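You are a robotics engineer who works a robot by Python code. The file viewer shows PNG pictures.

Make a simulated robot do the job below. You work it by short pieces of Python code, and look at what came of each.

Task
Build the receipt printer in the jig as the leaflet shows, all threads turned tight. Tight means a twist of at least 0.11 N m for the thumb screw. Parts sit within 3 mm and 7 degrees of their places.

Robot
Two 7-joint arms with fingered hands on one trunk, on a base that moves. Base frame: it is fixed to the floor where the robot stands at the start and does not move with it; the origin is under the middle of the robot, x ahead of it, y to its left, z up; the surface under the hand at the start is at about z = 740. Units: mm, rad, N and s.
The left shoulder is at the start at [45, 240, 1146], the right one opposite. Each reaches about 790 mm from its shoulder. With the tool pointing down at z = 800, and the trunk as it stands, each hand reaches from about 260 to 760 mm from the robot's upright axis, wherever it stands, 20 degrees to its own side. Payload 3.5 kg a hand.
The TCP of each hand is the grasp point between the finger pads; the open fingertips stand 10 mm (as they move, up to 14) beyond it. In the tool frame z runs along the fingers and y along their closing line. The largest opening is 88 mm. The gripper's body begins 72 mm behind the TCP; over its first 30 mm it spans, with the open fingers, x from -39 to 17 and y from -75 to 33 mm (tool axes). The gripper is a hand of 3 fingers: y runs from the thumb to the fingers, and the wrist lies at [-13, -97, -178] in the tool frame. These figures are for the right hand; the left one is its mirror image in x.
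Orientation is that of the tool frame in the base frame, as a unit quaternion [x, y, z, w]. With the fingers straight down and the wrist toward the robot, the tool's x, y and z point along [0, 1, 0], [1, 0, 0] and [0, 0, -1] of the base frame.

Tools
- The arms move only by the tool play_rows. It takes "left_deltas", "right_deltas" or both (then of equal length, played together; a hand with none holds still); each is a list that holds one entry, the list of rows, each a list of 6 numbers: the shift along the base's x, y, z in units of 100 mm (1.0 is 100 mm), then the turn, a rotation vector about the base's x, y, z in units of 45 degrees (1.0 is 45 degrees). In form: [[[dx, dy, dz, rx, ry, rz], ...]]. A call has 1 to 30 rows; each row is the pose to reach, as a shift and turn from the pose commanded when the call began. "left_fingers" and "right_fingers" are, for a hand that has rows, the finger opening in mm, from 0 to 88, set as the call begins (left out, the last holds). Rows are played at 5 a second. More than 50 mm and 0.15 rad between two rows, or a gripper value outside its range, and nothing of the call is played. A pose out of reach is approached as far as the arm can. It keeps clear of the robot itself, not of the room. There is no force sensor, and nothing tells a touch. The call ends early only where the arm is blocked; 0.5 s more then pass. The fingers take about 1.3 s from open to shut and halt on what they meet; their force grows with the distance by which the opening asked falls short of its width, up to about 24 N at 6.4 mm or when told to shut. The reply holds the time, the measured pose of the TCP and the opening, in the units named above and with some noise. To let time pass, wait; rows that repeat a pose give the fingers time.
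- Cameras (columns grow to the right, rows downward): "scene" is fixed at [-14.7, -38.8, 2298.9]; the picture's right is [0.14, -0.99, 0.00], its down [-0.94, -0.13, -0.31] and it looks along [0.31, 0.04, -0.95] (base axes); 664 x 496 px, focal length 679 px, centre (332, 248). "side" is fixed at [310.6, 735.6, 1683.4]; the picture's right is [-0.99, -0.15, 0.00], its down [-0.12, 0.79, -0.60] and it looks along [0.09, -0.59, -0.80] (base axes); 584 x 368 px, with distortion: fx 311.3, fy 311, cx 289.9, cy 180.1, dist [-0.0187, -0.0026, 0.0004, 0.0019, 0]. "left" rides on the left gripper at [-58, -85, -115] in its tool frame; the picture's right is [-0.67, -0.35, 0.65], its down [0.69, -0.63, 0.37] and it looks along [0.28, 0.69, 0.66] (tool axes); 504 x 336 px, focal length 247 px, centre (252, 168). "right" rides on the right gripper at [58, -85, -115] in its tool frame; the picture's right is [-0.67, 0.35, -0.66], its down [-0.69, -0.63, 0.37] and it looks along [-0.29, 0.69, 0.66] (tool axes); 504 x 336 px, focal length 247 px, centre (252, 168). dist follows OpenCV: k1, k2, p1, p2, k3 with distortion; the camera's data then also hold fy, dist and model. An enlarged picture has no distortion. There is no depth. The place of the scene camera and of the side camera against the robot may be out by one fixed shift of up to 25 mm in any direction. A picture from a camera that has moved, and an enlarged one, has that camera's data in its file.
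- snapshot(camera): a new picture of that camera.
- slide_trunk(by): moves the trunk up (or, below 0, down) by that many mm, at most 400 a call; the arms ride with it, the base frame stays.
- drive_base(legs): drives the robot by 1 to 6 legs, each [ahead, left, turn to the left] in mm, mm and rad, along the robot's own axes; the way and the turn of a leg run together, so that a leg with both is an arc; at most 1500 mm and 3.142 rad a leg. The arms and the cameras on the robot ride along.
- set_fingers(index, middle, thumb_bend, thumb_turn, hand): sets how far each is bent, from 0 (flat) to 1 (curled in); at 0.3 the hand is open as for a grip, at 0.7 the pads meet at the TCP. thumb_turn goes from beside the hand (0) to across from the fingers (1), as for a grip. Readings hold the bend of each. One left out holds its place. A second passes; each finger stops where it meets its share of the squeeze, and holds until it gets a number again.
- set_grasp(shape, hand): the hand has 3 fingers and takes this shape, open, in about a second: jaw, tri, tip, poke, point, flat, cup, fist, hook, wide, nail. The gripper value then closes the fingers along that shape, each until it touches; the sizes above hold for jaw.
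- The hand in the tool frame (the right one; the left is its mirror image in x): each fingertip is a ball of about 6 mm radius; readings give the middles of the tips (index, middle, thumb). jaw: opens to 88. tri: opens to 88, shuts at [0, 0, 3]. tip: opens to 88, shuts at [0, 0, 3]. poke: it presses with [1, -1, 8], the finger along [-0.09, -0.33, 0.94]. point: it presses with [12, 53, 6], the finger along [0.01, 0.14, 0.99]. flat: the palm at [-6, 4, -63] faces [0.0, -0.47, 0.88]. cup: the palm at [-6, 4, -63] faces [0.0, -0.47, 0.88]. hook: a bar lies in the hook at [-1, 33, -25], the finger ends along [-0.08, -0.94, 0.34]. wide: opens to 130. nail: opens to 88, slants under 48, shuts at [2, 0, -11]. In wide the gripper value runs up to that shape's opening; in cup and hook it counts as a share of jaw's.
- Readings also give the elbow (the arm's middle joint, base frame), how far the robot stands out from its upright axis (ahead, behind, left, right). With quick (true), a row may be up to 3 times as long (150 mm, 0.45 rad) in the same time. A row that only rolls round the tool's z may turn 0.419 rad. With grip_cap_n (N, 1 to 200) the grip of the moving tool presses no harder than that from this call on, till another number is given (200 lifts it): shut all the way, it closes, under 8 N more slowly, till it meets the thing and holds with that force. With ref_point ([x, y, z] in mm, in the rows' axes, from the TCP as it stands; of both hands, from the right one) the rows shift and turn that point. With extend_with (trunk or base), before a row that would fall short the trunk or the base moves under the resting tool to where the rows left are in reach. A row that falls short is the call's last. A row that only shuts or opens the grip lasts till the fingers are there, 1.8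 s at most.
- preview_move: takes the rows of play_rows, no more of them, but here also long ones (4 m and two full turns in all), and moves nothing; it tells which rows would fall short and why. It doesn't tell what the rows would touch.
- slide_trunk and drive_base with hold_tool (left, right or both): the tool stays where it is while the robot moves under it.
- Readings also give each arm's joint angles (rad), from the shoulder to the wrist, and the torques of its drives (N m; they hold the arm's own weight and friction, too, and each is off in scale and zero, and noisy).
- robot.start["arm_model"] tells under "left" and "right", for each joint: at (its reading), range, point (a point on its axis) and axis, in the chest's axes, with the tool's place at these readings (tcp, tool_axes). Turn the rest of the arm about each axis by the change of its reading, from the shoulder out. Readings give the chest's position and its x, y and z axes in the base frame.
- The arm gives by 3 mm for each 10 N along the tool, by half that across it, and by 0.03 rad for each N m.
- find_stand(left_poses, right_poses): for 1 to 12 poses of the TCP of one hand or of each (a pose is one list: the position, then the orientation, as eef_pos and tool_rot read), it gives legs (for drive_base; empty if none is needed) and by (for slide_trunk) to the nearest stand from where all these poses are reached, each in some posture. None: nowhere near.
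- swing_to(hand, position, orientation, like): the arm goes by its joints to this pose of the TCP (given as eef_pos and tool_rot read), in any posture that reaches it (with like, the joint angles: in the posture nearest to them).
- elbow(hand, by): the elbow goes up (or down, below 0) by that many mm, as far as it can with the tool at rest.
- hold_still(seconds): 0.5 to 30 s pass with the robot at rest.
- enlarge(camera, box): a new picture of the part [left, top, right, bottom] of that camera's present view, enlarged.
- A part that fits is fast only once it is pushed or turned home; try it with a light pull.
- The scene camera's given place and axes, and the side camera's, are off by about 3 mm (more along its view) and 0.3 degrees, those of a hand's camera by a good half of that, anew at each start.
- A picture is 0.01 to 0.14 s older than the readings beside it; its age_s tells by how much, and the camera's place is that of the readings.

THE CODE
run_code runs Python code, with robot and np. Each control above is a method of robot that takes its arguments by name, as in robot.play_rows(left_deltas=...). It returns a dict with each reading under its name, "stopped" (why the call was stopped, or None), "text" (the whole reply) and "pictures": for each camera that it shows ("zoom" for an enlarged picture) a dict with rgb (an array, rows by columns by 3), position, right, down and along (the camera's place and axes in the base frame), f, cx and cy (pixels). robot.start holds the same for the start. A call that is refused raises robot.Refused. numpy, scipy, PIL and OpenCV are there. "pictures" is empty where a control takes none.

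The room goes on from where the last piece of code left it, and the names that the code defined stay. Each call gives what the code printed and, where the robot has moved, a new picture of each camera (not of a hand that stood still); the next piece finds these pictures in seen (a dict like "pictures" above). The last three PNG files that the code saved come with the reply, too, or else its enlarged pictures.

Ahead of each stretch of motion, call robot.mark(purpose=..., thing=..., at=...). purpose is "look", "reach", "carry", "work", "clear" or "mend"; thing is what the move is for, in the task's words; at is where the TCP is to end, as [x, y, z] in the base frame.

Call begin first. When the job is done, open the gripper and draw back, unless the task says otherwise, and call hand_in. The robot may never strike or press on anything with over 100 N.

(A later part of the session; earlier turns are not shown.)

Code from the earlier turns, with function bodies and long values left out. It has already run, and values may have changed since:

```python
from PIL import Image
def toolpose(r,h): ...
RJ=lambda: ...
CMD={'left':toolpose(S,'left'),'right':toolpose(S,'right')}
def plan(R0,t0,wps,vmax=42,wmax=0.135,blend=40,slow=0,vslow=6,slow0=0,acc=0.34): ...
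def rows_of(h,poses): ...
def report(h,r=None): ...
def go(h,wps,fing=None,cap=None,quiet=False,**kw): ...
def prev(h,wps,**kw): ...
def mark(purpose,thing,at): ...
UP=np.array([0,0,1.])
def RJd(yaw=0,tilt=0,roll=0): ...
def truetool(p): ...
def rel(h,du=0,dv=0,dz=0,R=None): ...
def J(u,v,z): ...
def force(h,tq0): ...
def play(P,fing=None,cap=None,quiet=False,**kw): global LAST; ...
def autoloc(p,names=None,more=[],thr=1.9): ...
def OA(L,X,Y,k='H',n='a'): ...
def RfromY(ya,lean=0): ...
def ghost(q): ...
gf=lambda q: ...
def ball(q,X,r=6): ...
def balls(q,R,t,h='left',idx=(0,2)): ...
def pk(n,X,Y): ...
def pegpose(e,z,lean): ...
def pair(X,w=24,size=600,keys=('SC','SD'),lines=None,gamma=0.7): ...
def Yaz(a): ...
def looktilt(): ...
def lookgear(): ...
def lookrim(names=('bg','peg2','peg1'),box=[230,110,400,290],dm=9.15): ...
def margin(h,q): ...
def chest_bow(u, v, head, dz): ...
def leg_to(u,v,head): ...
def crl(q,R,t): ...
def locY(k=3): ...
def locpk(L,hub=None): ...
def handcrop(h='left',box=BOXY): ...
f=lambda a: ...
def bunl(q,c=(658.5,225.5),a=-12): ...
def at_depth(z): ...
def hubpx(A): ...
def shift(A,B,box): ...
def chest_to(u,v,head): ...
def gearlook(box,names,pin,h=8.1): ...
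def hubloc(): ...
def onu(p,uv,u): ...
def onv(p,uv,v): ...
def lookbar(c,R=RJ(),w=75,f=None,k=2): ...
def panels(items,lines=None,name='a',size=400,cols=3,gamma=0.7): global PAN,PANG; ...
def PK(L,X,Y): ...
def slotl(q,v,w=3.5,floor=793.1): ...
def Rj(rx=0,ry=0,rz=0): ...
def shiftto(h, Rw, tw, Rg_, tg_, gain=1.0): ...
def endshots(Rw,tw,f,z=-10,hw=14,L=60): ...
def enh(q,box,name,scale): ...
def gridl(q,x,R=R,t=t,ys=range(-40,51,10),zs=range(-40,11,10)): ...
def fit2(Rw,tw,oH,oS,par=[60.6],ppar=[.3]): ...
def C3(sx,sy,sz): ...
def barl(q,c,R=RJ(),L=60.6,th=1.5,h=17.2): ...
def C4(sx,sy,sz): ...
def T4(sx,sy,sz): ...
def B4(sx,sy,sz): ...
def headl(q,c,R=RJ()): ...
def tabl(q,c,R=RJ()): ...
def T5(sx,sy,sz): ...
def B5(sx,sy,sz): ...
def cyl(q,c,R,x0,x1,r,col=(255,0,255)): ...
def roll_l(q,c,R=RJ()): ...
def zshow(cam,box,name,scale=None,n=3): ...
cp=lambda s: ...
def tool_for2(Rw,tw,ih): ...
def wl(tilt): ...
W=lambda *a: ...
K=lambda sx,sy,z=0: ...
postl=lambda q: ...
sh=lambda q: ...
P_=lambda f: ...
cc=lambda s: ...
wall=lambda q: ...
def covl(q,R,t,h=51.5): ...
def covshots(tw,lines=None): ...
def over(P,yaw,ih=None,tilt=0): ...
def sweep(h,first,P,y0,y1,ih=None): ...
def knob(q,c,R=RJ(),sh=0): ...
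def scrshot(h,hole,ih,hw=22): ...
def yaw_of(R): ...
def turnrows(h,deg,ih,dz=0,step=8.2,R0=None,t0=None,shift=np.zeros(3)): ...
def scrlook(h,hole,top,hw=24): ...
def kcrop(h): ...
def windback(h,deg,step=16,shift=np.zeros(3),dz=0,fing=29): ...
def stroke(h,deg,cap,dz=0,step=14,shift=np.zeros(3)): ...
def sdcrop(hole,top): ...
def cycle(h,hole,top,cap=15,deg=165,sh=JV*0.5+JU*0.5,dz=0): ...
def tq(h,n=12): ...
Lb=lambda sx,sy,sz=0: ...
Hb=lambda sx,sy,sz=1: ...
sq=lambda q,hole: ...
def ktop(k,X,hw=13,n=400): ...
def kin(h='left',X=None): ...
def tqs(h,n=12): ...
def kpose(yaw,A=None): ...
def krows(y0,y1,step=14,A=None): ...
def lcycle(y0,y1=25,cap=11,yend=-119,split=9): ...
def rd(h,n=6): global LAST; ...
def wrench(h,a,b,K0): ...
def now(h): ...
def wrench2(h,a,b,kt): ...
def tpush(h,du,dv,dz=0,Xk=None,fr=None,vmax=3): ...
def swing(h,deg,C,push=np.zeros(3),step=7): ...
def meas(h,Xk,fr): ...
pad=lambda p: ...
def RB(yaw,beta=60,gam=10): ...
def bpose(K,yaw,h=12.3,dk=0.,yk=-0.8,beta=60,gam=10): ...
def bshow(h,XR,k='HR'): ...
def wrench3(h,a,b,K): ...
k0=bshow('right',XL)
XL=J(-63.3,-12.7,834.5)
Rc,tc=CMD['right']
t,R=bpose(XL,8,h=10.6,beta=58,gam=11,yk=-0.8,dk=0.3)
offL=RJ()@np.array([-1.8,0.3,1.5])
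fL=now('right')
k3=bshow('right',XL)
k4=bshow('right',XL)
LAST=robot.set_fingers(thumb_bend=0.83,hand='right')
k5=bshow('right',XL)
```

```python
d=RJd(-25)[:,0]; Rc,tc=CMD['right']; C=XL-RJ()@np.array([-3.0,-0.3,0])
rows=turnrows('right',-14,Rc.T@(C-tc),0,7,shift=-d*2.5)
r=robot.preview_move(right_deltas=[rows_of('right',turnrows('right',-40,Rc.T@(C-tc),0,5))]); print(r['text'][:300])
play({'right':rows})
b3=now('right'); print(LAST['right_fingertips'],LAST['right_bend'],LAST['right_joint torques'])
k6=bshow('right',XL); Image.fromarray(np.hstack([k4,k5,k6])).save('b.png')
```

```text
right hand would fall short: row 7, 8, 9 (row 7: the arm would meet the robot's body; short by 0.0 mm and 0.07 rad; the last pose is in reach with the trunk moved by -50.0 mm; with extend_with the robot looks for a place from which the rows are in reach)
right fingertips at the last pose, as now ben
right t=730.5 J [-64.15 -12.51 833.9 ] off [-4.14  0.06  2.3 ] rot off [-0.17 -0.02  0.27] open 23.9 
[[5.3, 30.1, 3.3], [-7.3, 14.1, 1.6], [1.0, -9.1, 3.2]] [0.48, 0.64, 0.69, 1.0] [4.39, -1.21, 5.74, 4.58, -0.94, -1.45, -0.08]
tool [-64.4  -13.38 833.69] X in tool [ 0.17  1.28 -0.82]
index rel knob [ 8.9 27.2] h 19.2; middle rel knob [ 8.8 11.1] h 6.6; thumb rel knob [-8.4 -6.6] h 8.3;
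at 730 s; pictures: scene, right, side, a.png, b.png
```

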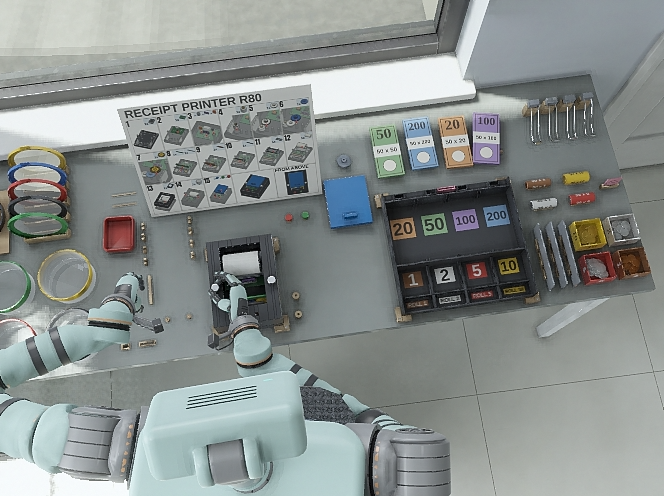

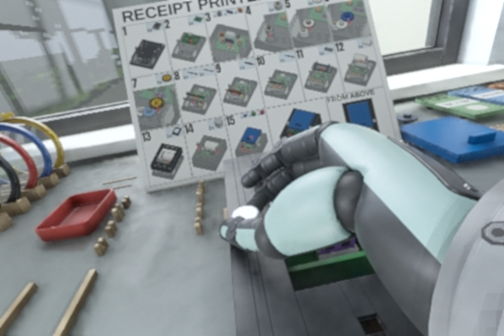

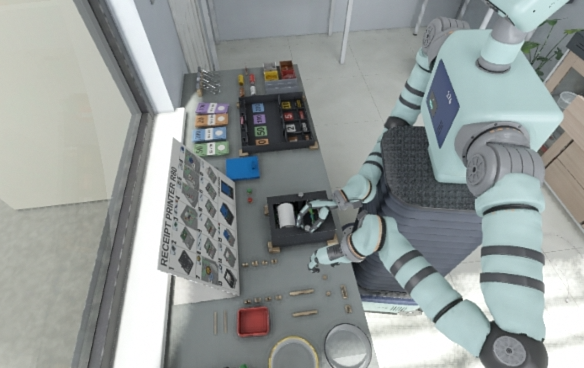

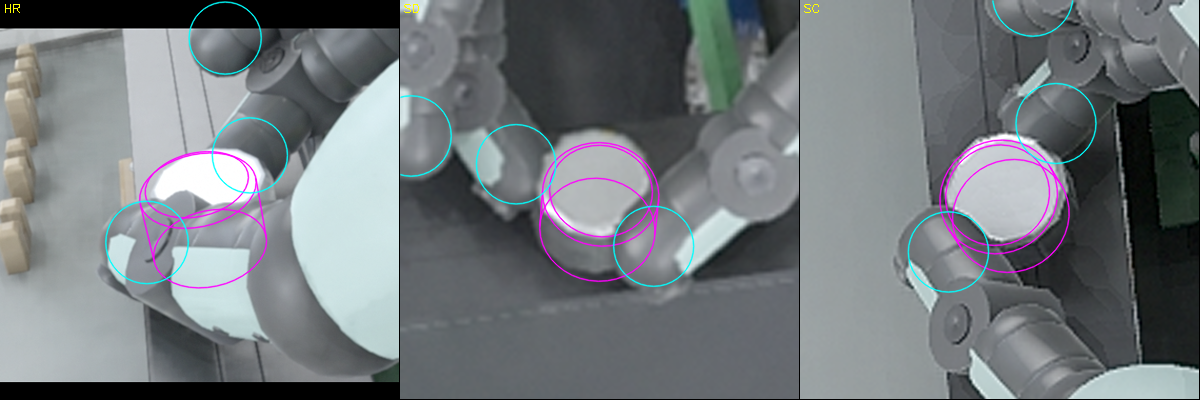

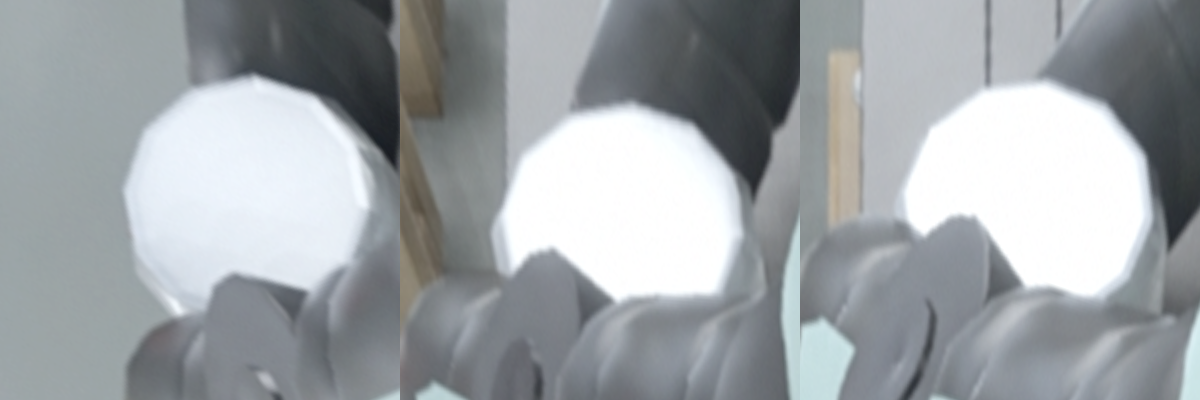

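```python
LAST=robot.set_fingers(middle=0.59,thumb_bend=0.595,hand='right'); print(LAST['right_fingertips']); report('right')
XL=J(-62.5,-12.2,834.5)
offL=RJ()@np.array([-2.6,0.3,1.5])
wps=[]
for yw in(-18,-4,10):
    t,R=bpose(XL,yw,h=10.9,beta=58,gam=11,yk=-0.8,dk=2.0); wps.append((t-offL,R,0.1))
go('right',wps,wmax=0.12)
print(LAST['right_fingertips']); fL=now('right')
k7=bshow('right',XL); Image.fromarray(np.hstack([k3,k7])).save('b.png')
```

```text
[[5.3, 30.1, 3.3], [-9.1, 18.7, 3.2], [-0.2, -18.6, 2.9]]
right t=731.7 J [-60.85 -14.02 834.6 ] off [-0.83 -1.45  3.  ] rot off [-0.12 -0.01  0.33] open 34.2 
right t=734.0 J [-59.   -12.38 834.4 ] off [-0.93 -1.02  2.2 ] rot off [-0.26 -0.24  0.08] open 34.2 
[[5.3, 30.1, 3.3], [-8.8, 19.0, 4.0], [0.1, -18.4, 1.6]]
tool [-59.82 -11.53 834.67] X in tool [ 1.36 -0.22  2.4 ]
index rel knob [-7.9 28.3] h 20.1; middle rel knob [ 0.4 21. ] h 6.0; thumb rel knob [  4.4 -17.2] h 7.7;
at 734 s; pictures: scene, right, side, a.png, b.png
```

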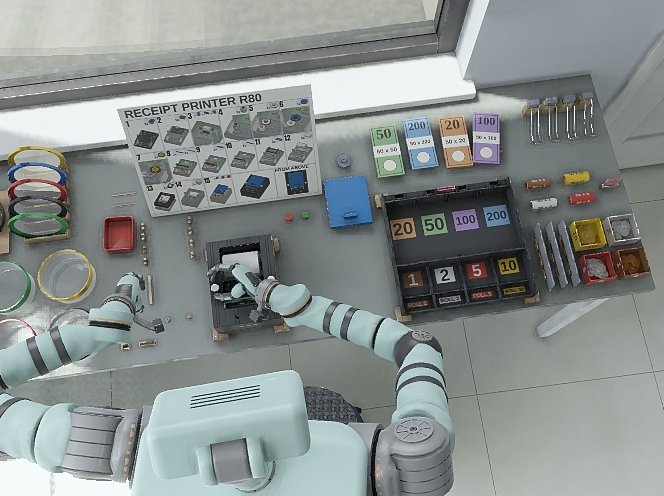

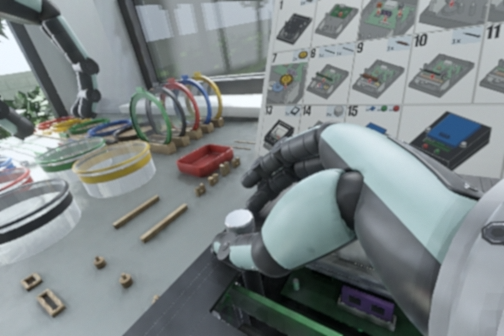

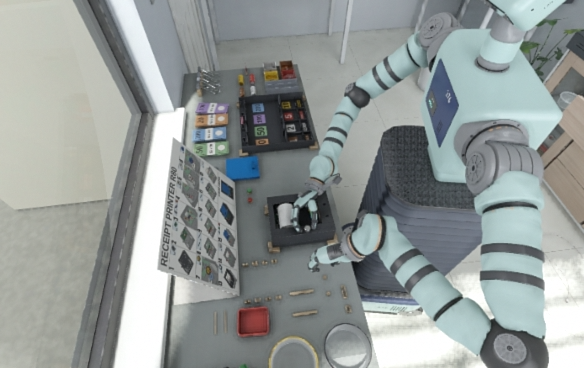

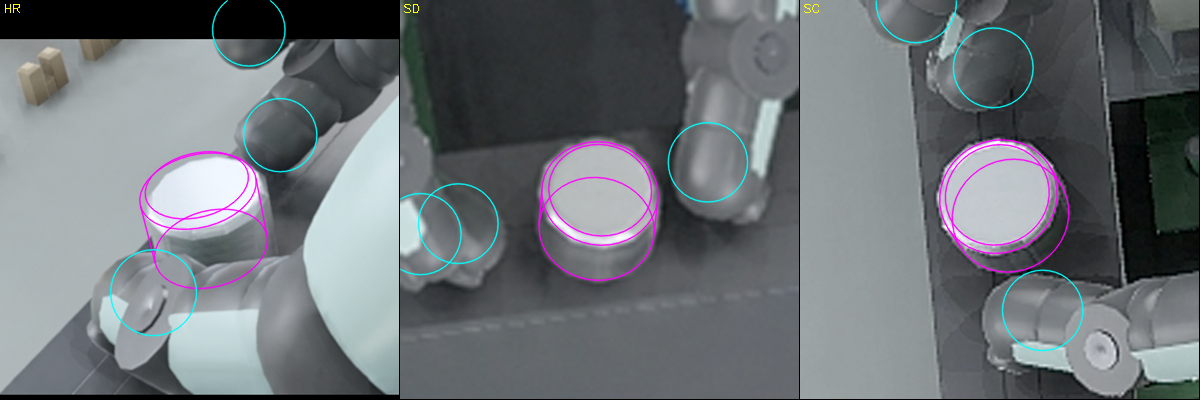

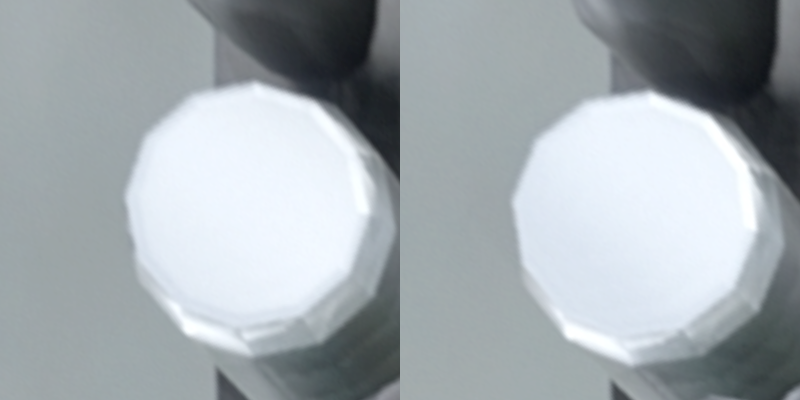

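```python
LAST=robot.set_fingers(middle=0.76,thumb_bend=0.74,hand='right'); print(LAST['right_fingertips'],LAST['right_bend'])
if LAST['right_fingertips'][2][1]<-7:
    LAST=robot.set_fingers(thumb_bend=0.83,hand='right'); print(LAST['right_fingertips'],LAST['right_bend'])
    wrench3('right',now('right'),fL,XL-UP*3)
    k8=kin('right',XL)
if LAST['right_fingertips'][2][1]<-5:
    C=XL-RJ()@np.array([-1.6,-0.5,0]); d=RJd(-3)[:,0]
    swing('right',-25,C,push=d*2.0-UP*0.5,step=7)
    b2=now('right'); print(LAST['right_fingertips'],LAST['right_bend'],LAST['right_joint torques'])
k9=bshow('right',XL); Image.fromarray(np.hstack([k7,k8,k9])).save('b.png')
```

```text
[[5.3, 30.1, 3.3], [-8.8, 13.6, 3.7], [-0.6, -12.2, 2.4]] [0.48, 0.62, 0.67, 1.0]
[[5.3, 30.1, 3.3], [-8.8, 13.6, 3.7], [-0.3, -9.5, 3.3]] [0.48, 0.62, 0.68, 1.0]
J-frame F [-3.1  5.8 -2. ] T [-0.1   0.06 -0.15] sd 0.147 res [-0.42, 0.02, 0.01, 0.42, -0.14, -0.08, 0.02]
tool [-59.07 -13.45 834.67] X in tool [1.24 1.77 2.94]
right t=737.7 J [-63.34 -16.09 835.1 ] off [-3.15 -3.61  3.4 ] rot off [ 0.46 -0.06  0.5 ] open 22.7 
[[5.3, 30.1, 3.3], [-9.2, 16.4, 5.0], [0.1, -8.3, 1.9]] [0.48, 0.59, 0.68, 1.0] [6.55, -1.18, 5.42, 1.91, -0.21, -0.82, -0.05]
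tool [-63.   -14.55 835.48] X in tool [-1.16  2.16  0.86]
index rel knob [ 1.4 27.1] h 21.4; middle rel knob [ 4.7 15. ] h 5.7; thumb rel knob [-4.1 -9.6] h 10.1;
at 738 s; pictures: scene, right, side, a.png, b.png
```

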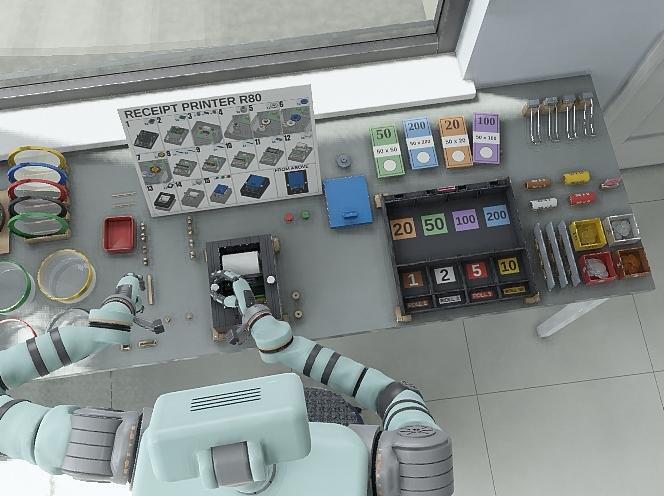

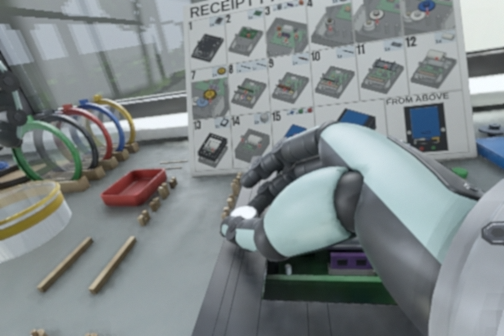

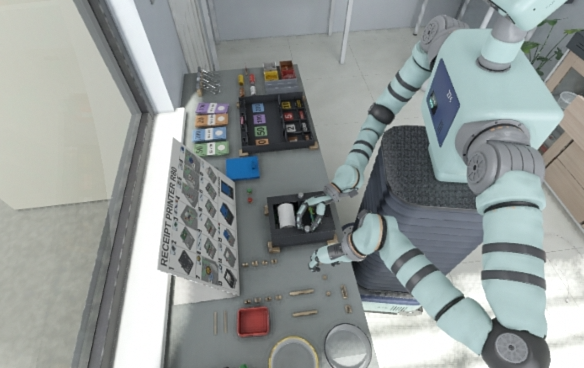

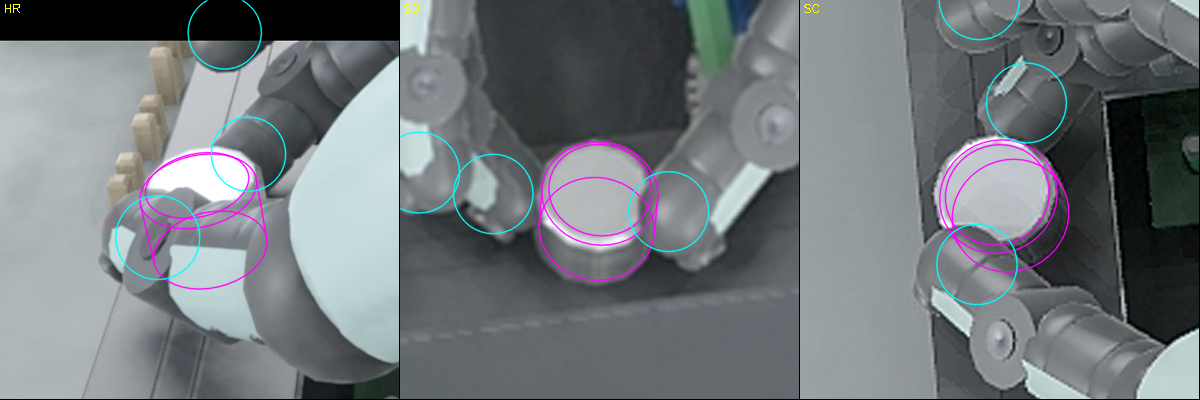

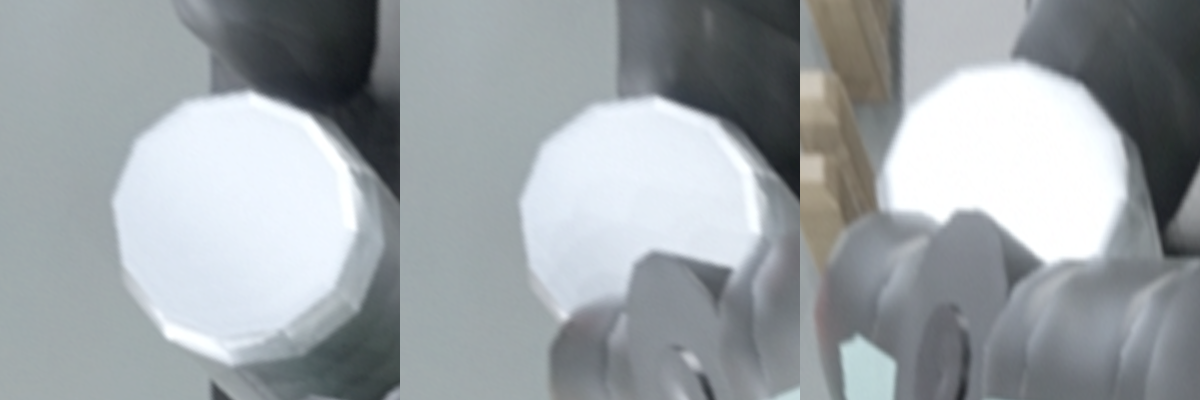

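```python
mark('mend','thumb screw',XL)
LAST=robot.set_fingers(index=0.42,middle=0.42,thumb_bend=0.6,hand='right'); print(LAST['right_fingertips']); report('right')
offL=RJ()@np.array([-1.3,-0.6,2.0]); YW=-36
t,R=bpose(XL,YW,h=12.3,beta=60,gam=9,yk=-1.5,dk=15)
r=prev('right',[(t-offL,R),(t-offL+RJd(YW)[:,0]*25+RJd(YW)[:,1]*5,R)])
if r['text'].startswith('every row'):
    go('right',[(t-offL,R)],vmax=8,wmax=0.1)
    LAST=robot.set_fingers(thumb_bend=0.66,hand='right'); print(LAST['right_fingertips'])
    fL=rd('right',2)
    k7=bshow('right',XL); Image.fromarray(np.hstack([k9,k7])).save('b.png')
```

```text
[[4.8, 37.1, 2.7], [-9.2, 35.3, 5.1], [2.1, -4.6, -0.7]]
right t=739.3 J [-63.87  -9.47 840.  ] off [-3.68  3.02  8.3 ] rot off [ 0.55  0.46 -0.07] open 27.4 
6 rows: every row is in reach
right fingertips at the last pose, as now bent (base frame): [[387.0, 275.0, 843.0], [386.0, 270.0, 830.0], [346.0, 284.0, 836.0]]
right t=741.4 J [-48.  -18.9 834.4] off [0.18 0.31 1.3 ] rot off [-0.23 -0.01  0.2 ] open 44.2 
[[4.8, 37.1, 2.7], [-9.3, 36.6, 4.0], [0.0, -10.7, 3.5]]
tq [4.965, -3.86, 1.07, 6.135, -0.44, -0.17, -0.085] sd [0.185, 0.01, 0.01, 0.005, 0.06, 0.04, 0.015] clock 743.2 743.7
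tips [[4.8, 37.1, 2.7], [-9.3, 36.6, 4.0], [-1.6, -10.3, 2.2]] 0.0
[-0.07 -0.1 ] [0.42, 0.42, 0.67, 1.0]
tool [-48.3  -18.84 833.95] X in tool [ 8.6  -2.83 12.8 ]
index rel knob [31.6 25.5] h 19.8; middle rel knob [37.3 23.2] h 7.0; thumb rel knob [  7.6 -13.9] h 7.1;
at 744 s; pictures: scene, right, side, a.png, b.png
```

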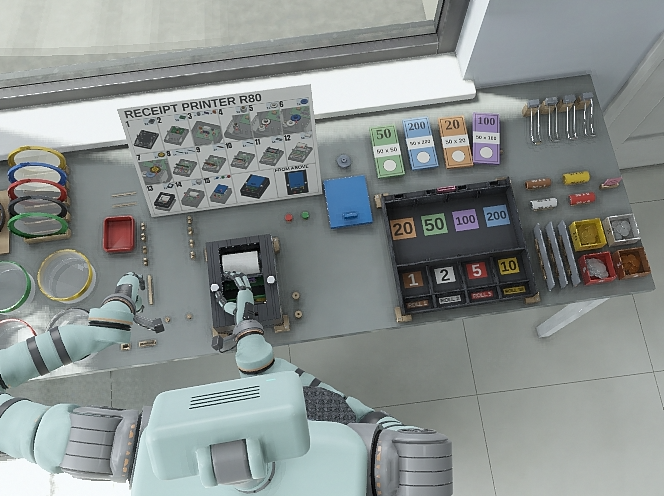

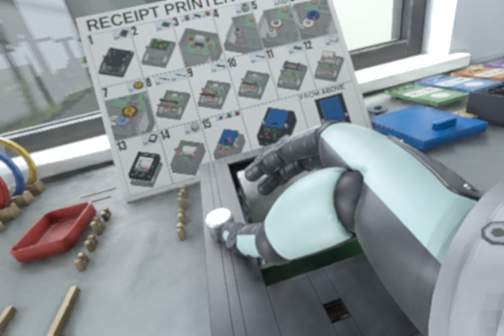

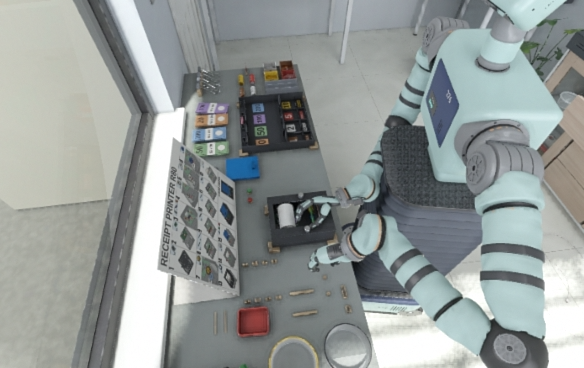

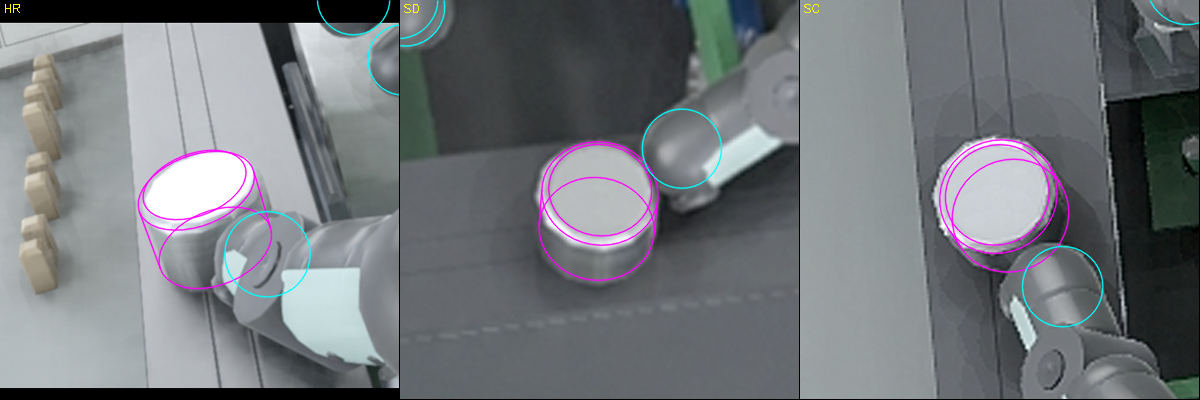

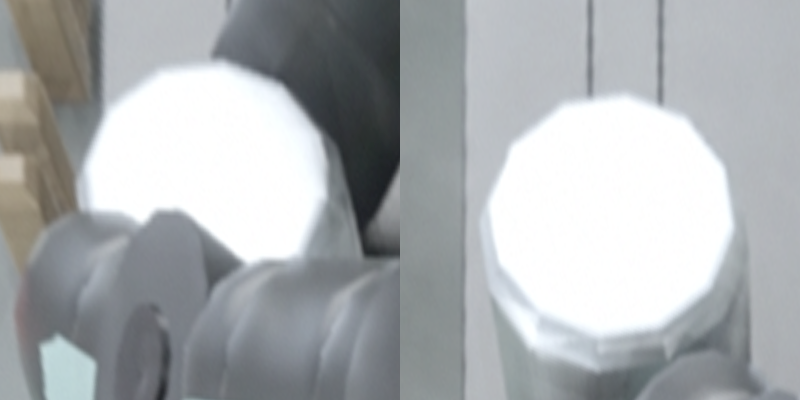

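```python
XL=J(-63.1,-12.1,834.5)
D=RJd(YW)[:,0]; Y=RJd(YW)[:,1]; Rc,tc=CMD['right']
mark('work','thumb screw',tc+D*12)
go('right',[(tc+D*2.5-Y*2.3+UP*1.5,Rc,1),(tc+D*13-Y*1.3+UP*2.5,Rc)],vmax=4)
def pmeas(K,fr,k='HR'):
    print(LAST['right_fingertips'][2],LAST['right_bend'])
    x=wrench3('right',now('right'),fr,K-UP*3)
    kk=bshow('right',K); R_,t_=truetool(k); p=RJ().T@(t_+R_@np.array(LAST['right_fingertips'][2])-K)
    n=p[:2]/np.linalg.norm(p[:2]); Ft=-(n[0]*x[1]-n[1]*x[0]); N=-(n@x[:2])
    print('Ft %.1f N %.1f angle %.0f torque %.3f'%(Ft,N,np.degrees(np.arctan2(Ft,N)),Ft*0.0085)); return kk
k8=pmeas(XL,fL); Image.fromarray(np.hstack([k7,k8])).save('b.png')
```

```text
right t=745.6 J [-60.65 -13.35 838.3 ] off [-1.18 -0.74  2.7 ] rot off [-0.05 -0.05  0.19] open 31.0 
[2.8, -9.0, 3.0] [0.42, 0.42, 0.68, 1.0]
J-frame F [-0.6  5.  -2.9] T [ 0.   -0.04 -0.03] sd 0.127 res [0.19, 0.17, -0.29, -0.01, -0.0, 0.01, 0.01]
tool [-60.62 -13.24 838.36] X in tool [-1.89 -1.13  4.18]
index rel knob [19.8 31. ] h 24.1; middle rel knob [25.5 28.8] h 11.4; thumb rel knob [-6.1 -6.1] h 15.1; 
Ft 3.9 N 3.1 angle 52 torque 0.034
at 746 s; pictures: scene, right, side, a.png, b.png
```

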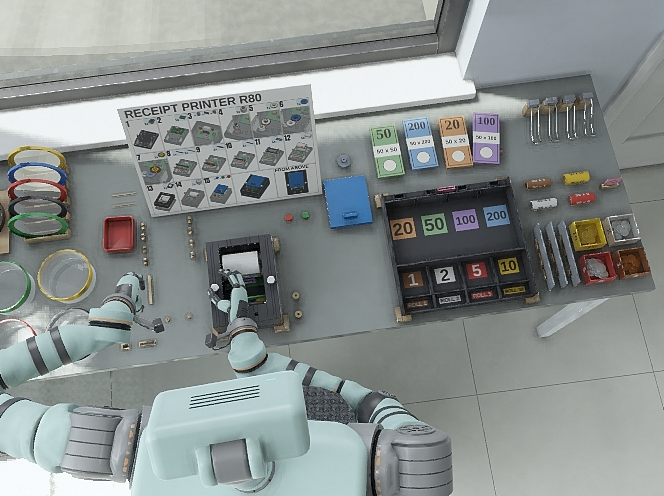

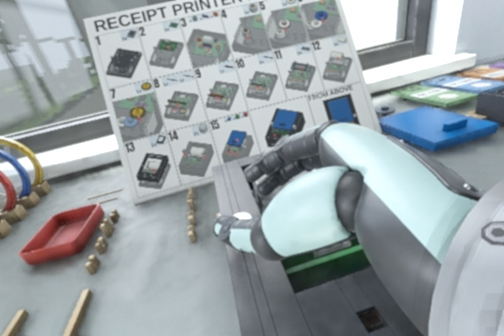

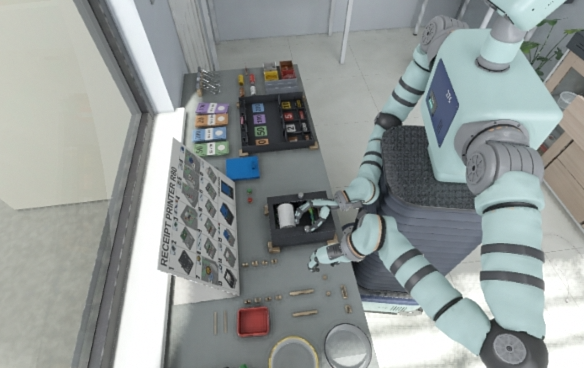

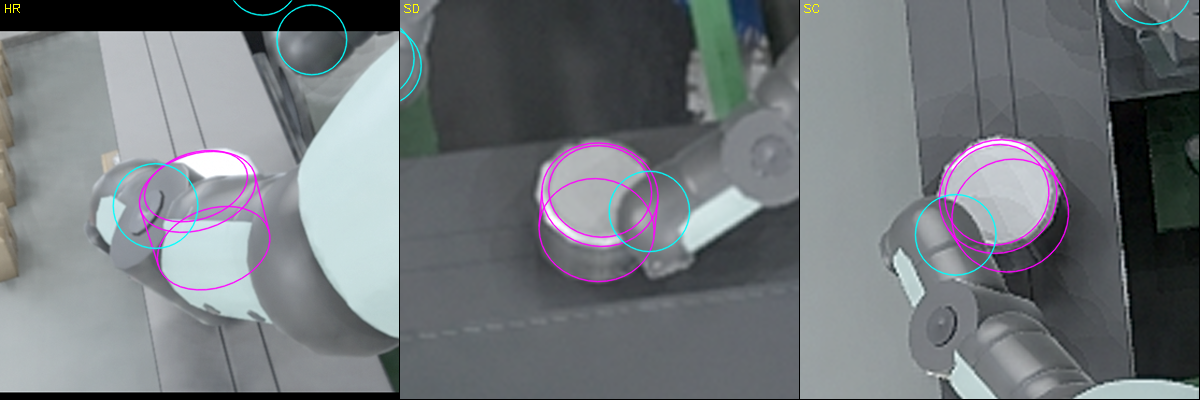

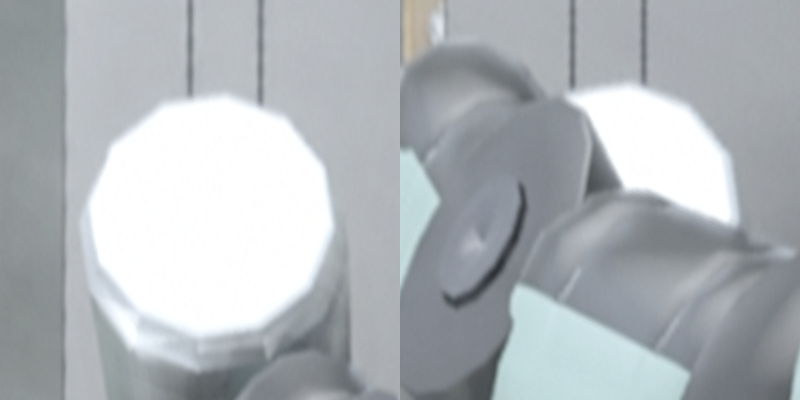

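```python
mark('mend','thumb screw',XL)
LAST=robot.set_fingers(thumb_bend=0.58,hand='right'); print(LAST['right_fingertips'])
offL=RJ()@np.array([-0.8,-0.3,1.6]); YW=-23
t,R=bpose(XL,YW,h=10.6,beta=60,gam=9,yk=-4.0,dk=7.2)
go('right',[(t-offL+UP*3,R,2),(t-offL,R)],vmax=4,wmax=0.08)
fL=rd('right',1)
k7=bshow('right',XL); Image.fromarray(np.hstack([k9,k7])).save('b.png')
```

```text
[[4.8, 37.1, 2.7], [-9.3, 36.6, 4.0], [0.2, -22.2, 2.2]]
right t=748.6 J [-55.64 -10.57 832.8 ] off [-1.53  0.37  1.  ] rot off [-0.25  0.01  0.11] open 42.3 
tq [6.36, -1.41, 3.06, 3.29, -0.33, -0.4, -0.2] sd [0.0, 0.0, 0.0, 0.0, 0.0, 0.0, 0.0] clock 749.1 749.1
tips [[4.8, 37.1, 2.7], [-9.3, 36.6, 4.0], [0.4, -20.0, 3.2]] 0.0
[-0.2] [0.42, 0.42, 0.5, 1.0]
tool [-56.57 -11.54 833.16] X in tool [ 4.45 -2.82  4.12]
index rel knob [16.3 35.8] h 18.8; middle rel knob [22.3 34.8] h 6.0; thumb rel knob [ -3.8 -16.3] h 6.1;
at 749 s; pictures: scene, right, side, a.png, b.png
```

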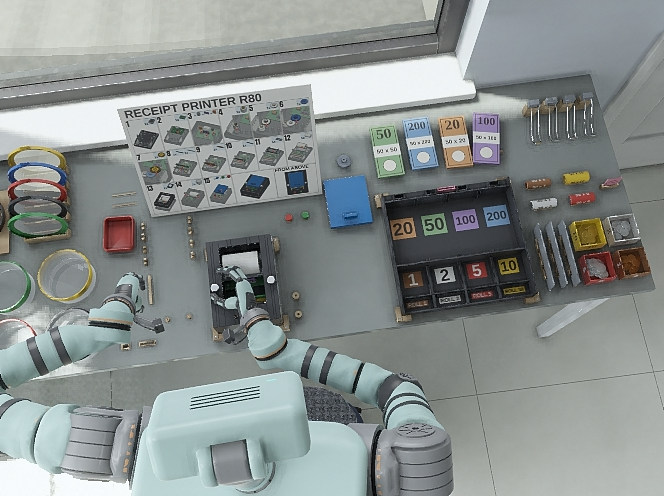

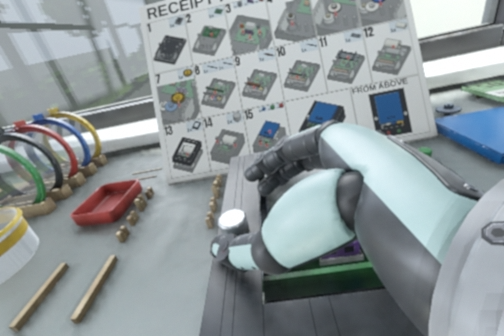

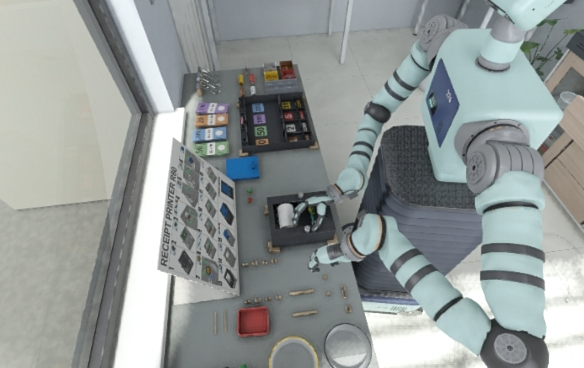

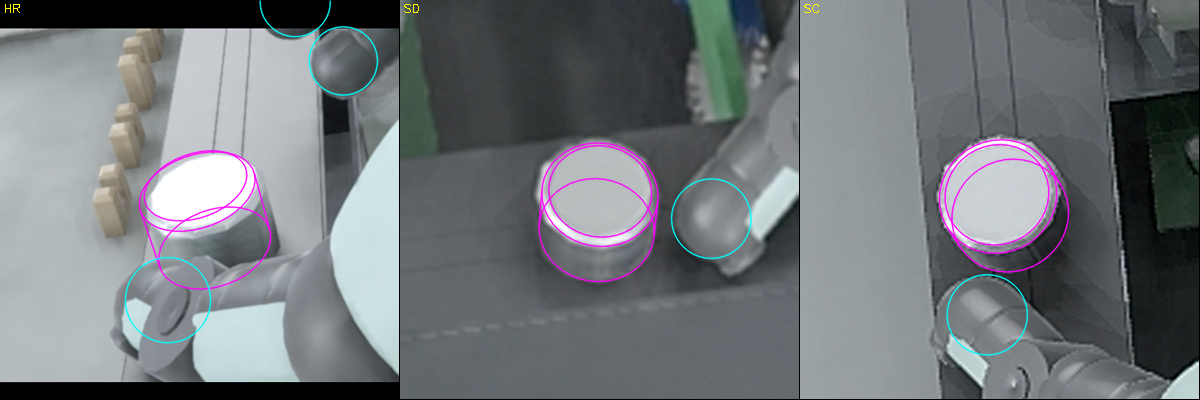

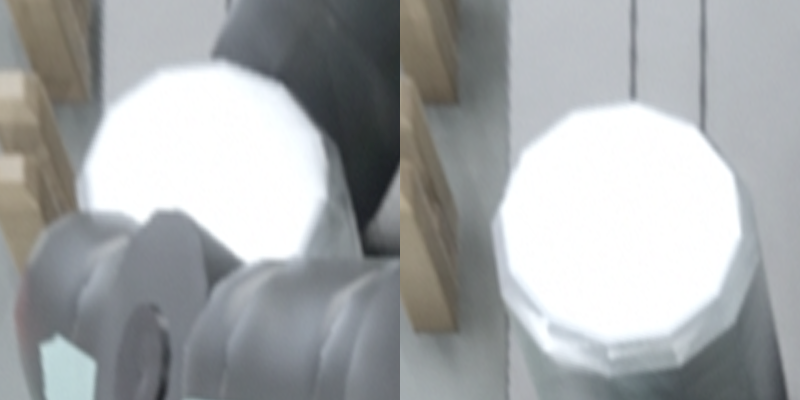

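```python
D=RJd(YW)[:,0]; Y=RJd(YW)[:,1]; Rc,tc=CMD['right']
go('right',[(tc-D*3.2+UP*0.8,Rc)],vmax=3)
fL=now('right'); print(LAST['right_fingertips'],LAST['right_joint torques'])
mark('work','thumb screw',tc+D*12)
LAST=robot.set_fingers(thumb_bend=0.8,hand='right')
k8=pmeas(XL,fL); Image.fromarray(np.hstack([k7,k8])).save('b.png')
```

```text
right t=750.4 J [-52.85 -12.75 834.1 ] off [-1.69 -0.57  1.5 ] rot off [-0.11  0.07  0.14] open 41.8 
[[4.8, 37.1, 2.7], [-9.3, 36.6, 4.0], [0.4, -20.0, 3.2]] [6.63, -1.63, 3.1, 4.82, -0.42, -0.18, -0.1]
[-0.7, -15.3, 3.0] [0.42, 0.42, 0.64, 1.0]
J-frame F [-1.1  2.3 -1.1] T [ 0.02  0.01 -0.06] sd 0.11 res [0.17, 0.02, 0.03, 0.09, 0.02, -0.01, -0.0]
tool [-52.56 -12.57 834.88] X in tool [ 5.11 -3.68  8.47]
index rel knob [20.3 34.8] h 20.5; middle rel knob [26.3 33.8] h 7.7; thumb rel knob [  2.7 -13.2] h 7.7; 
Ft 0.6 N 2.5 angle 13 torque 0.005
at 752 s; pictures: scene, right, side, a.png, b.png
```

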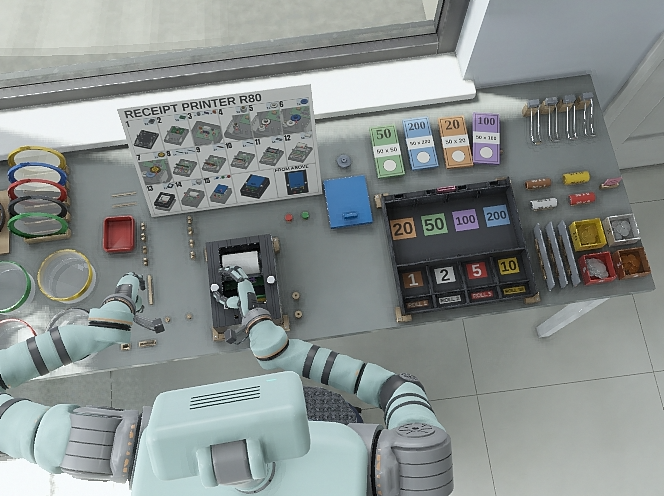

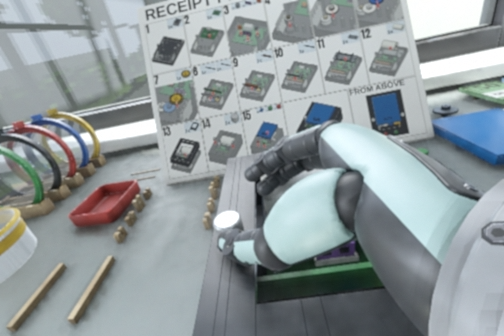

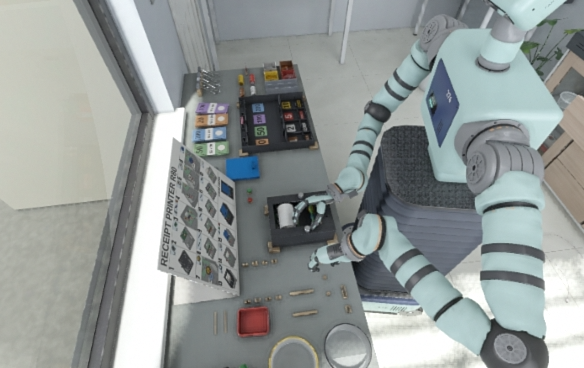

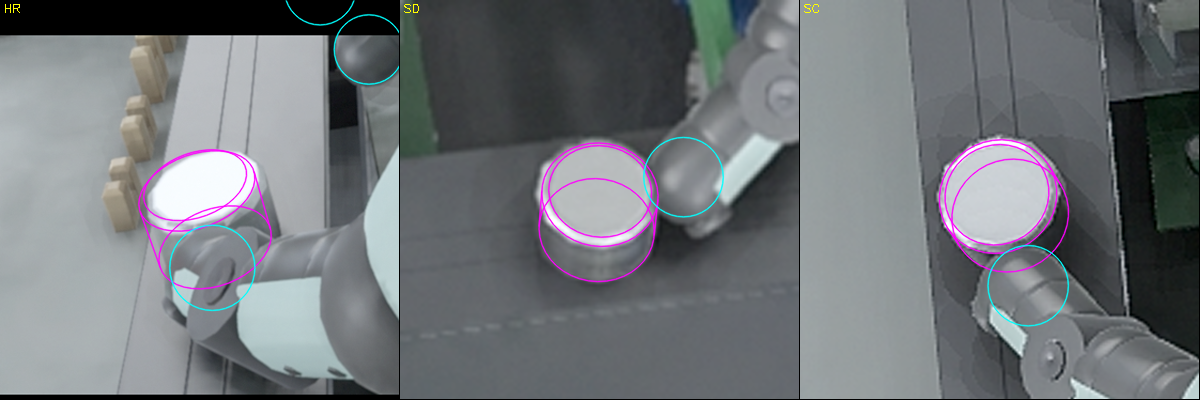

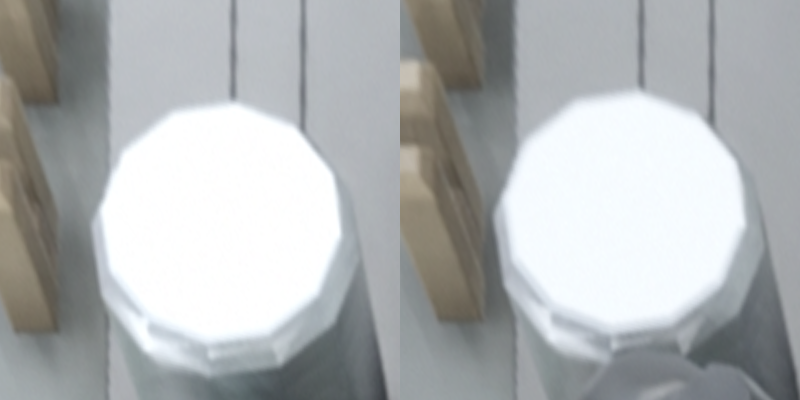

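```python
LAST=robot.hold_still(seconds=1.0)
k8=pmeas(XL,fL); print(LAST['right_joint torques'])
```

```text
[-0.7, -15.3, 3.0] [0.42, 0.42, 0.64, 1.0]
J-frame F [-1.5  1.9 -0. ] T [ 0.01 -0.05 -0.11] sd 0.114 res [0.06, 0.1, -0.17, -0.08, -0.02, 0.02, 0.01]
tool [-52.24 -12.48 834.59] X in tool [ 5.52 -3.84  8.53]
index rel knob [20.6 34.8] h 20.2; middle rel knob [26.6 33.9] h 7.5; thumb rel knob [  3.  -13.1] h 7.4; 
Ft 1.0 N 2.2 angle 24 torque 0.008
[7.18, -2.21, 3.71, 4.94, -0.48, -0.27, -0.09]
at 753 s; pictures: scene, side, a.png
```

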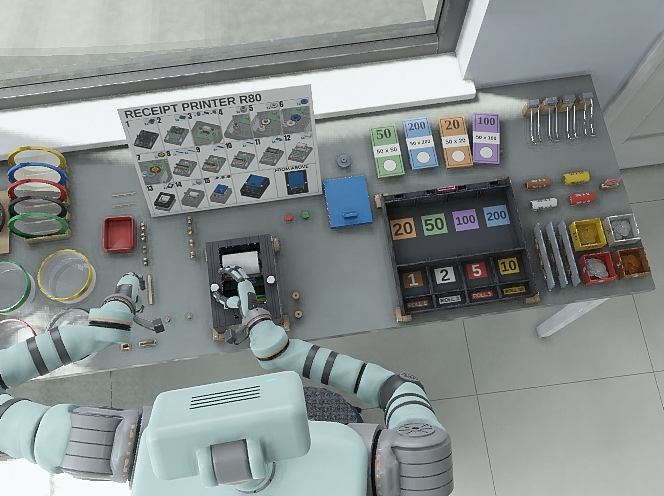

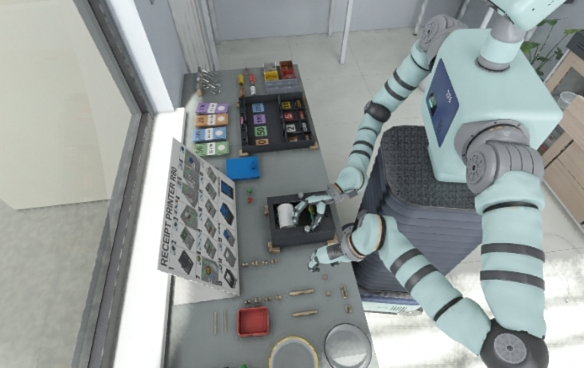

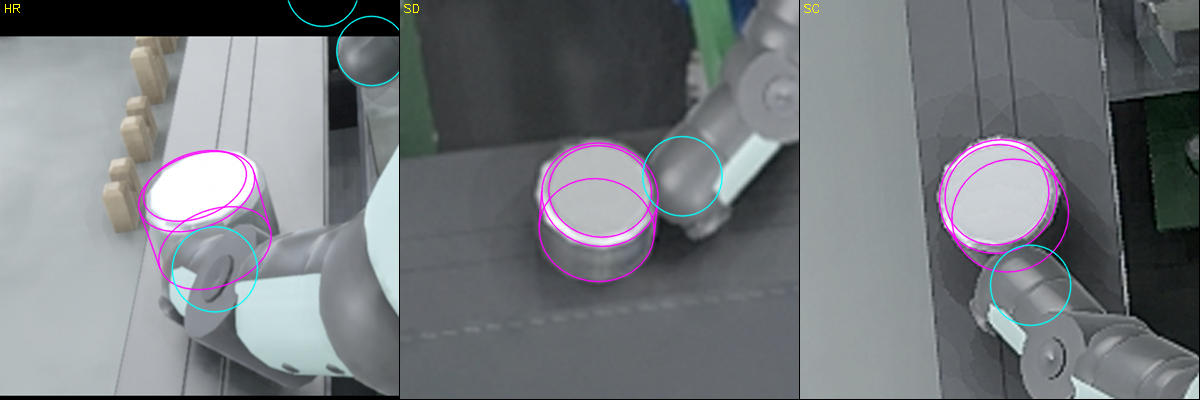

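```python
LAST=robot.set_fingers(thumb_bend=0.86,hand='right')
k8=pmeas(XL,fL); print(LAST['right_joint torques'],LAST['text'][:200])
```

```text
[-0.3, -9.8, 3.6] [0.42, 0.42, 0.69, 1.0]
J-frame F [0.9 9.  3.9] T [-0.01  0.    0.33] sd 0.143 res [0.81, 0.06, -1.65, -0.02, -0.01, -0.02, 0.01]
tool [-53.32 -15.16 834.25] X in tool [ 5.47 -0.89  8.62]
index rel knob [19.4 32.2] h 19.8; middle rel knob [25.4 31.3] h 7.1; thumb rel knob [  3.4 -10.6] h 7.9; 
Ft -3.7 N 8.2 angle -24 torque -0.031
[9.8, -1.75, 8.79, 5.51, -1.21, -0.81, 0.03] clock: 754.0
left_eef_pos: [282.5, 411.8, 899.5]
left_tool_rot: [0.598, 0.801, 0.002, 0.002]
left_opening: 31.4
left_shape: jaw
left_bend: [0.56, 0.56, 0.56, 1.0]
left_fingertips: [[-5.0, 21.2, 3.1],
at 754 s; pictures: scene, right, side, a.png
```

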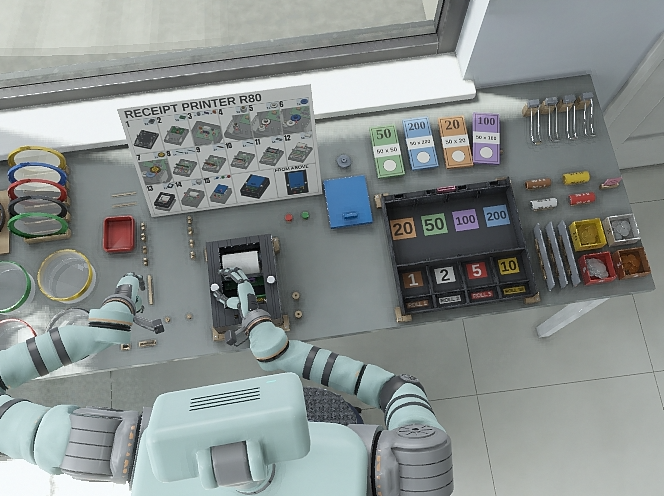

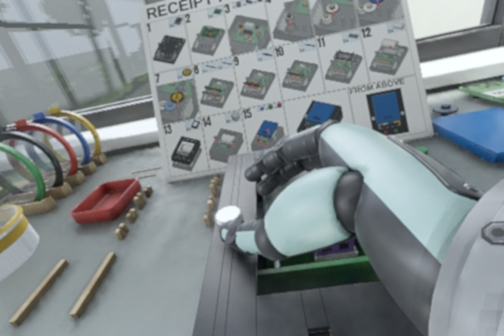

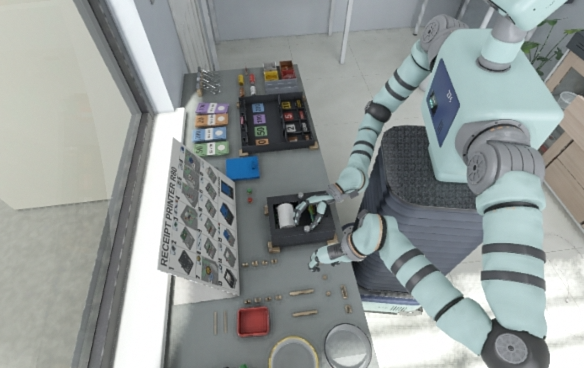

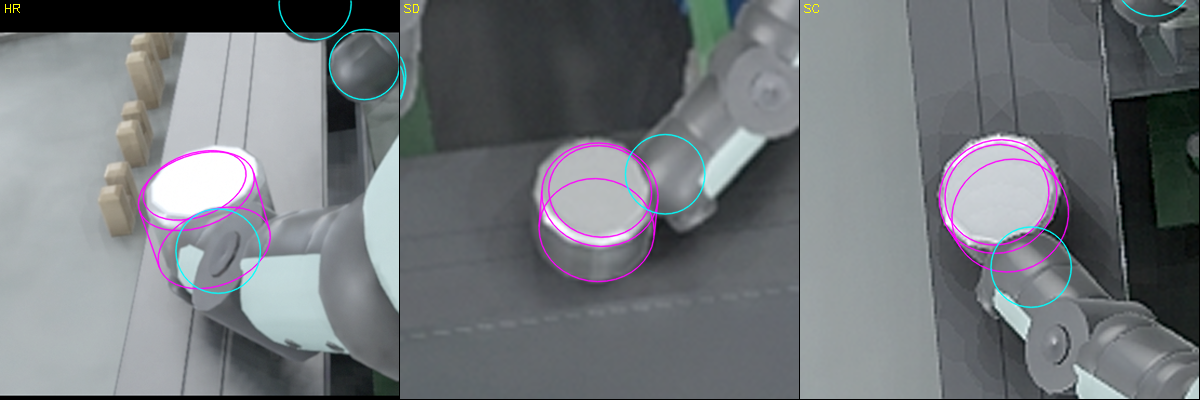

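```python
PL=J(60,58,839)
wl=[(J(-150,50,925),RJd(-35),60),(J(55,62,900),RJd(-75),30),(PL,RJd(-75))]
pl=plan(*CMD['left'],wl,slow=8)
Rc,tc=CMD['right']
pl2=pl+[(PL-UP*12,RJd(-75))]*4
pr2=[(tc,Rc)]*(len(pl)+1)+turnrows('right',-16,Rc.T@(XL-tc),0,8,shift=RJd(-31)[:,0]*18)
r=robot.preview_move(left_deltas=[rows_of('left',pl2)],right_deltas=[rows_of('right',pr2)]); print(len(pl),r['text'][:600])
if r['text'].startswith('every row'):
    mark('reach','receipt printer cover (steady it for the thumb screw)',PL-UP*8)
    play({'left':pl},{'left':0}); tql=np.array(LAST['left_joint torques'])
    dz=toolpose(LAST,'left')[1][2]-832.0
    go('left',[rel('left',0,0,-dz-5)],vmax=4); print('left force',force('left',tql))
    k8=pmeas(XL,fL)
```

```text
15 every row is in reach
left fingertips at the last pose, as now bent (base frame): [[451.0, 158.0, 823.0], [463.0, 166.0, 823.0], [432.0, 198.0, 824.0]]
right fingertips at the last pose, as now bent (base frame): [[381.0, 273.0, 843.0], [379.0, 267.0, 830.0], [337.0, 288.0, 831.0]]
left t=757.5 J [ 57.56  58.99 838.7 ] off [-2.44  0.99 -0.3 ] rot off [-0.   -0.23 -0.17] open 0.3 
left t=758.9 J [ 60.48  59.68 829.6 ] off [0.48 1.68 2.3 ] rot off [ 0.11 -0.69 -0.14] open 0.3 
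left force [-0.96  0.55 10.53]
[-0.1, -9.8, 3.1] [0.42, 0.42, 0.69, 1.0]
J-frame F [-0.  10.4  2.8] T [ 0.01 -0.01  0.26] sd 0.145 res [1.09, 0.09, -1.68, 0.04, 0.06, -0.03, 0.0]
tool [-52.96 -15.35 834.15] X in tool [ 5.74 -0.86  8.93]
index rel knob [19.8 32. ] h 19.7; middle rel knob [25.8 31.1] h 6.9; thumb rel knob [  4.1 -10.9] h 8.3; 
Ft -3.6 N 9.8 angle -20 torque -0.031
at 759 s; pictures: scene, left, side, a.png
```

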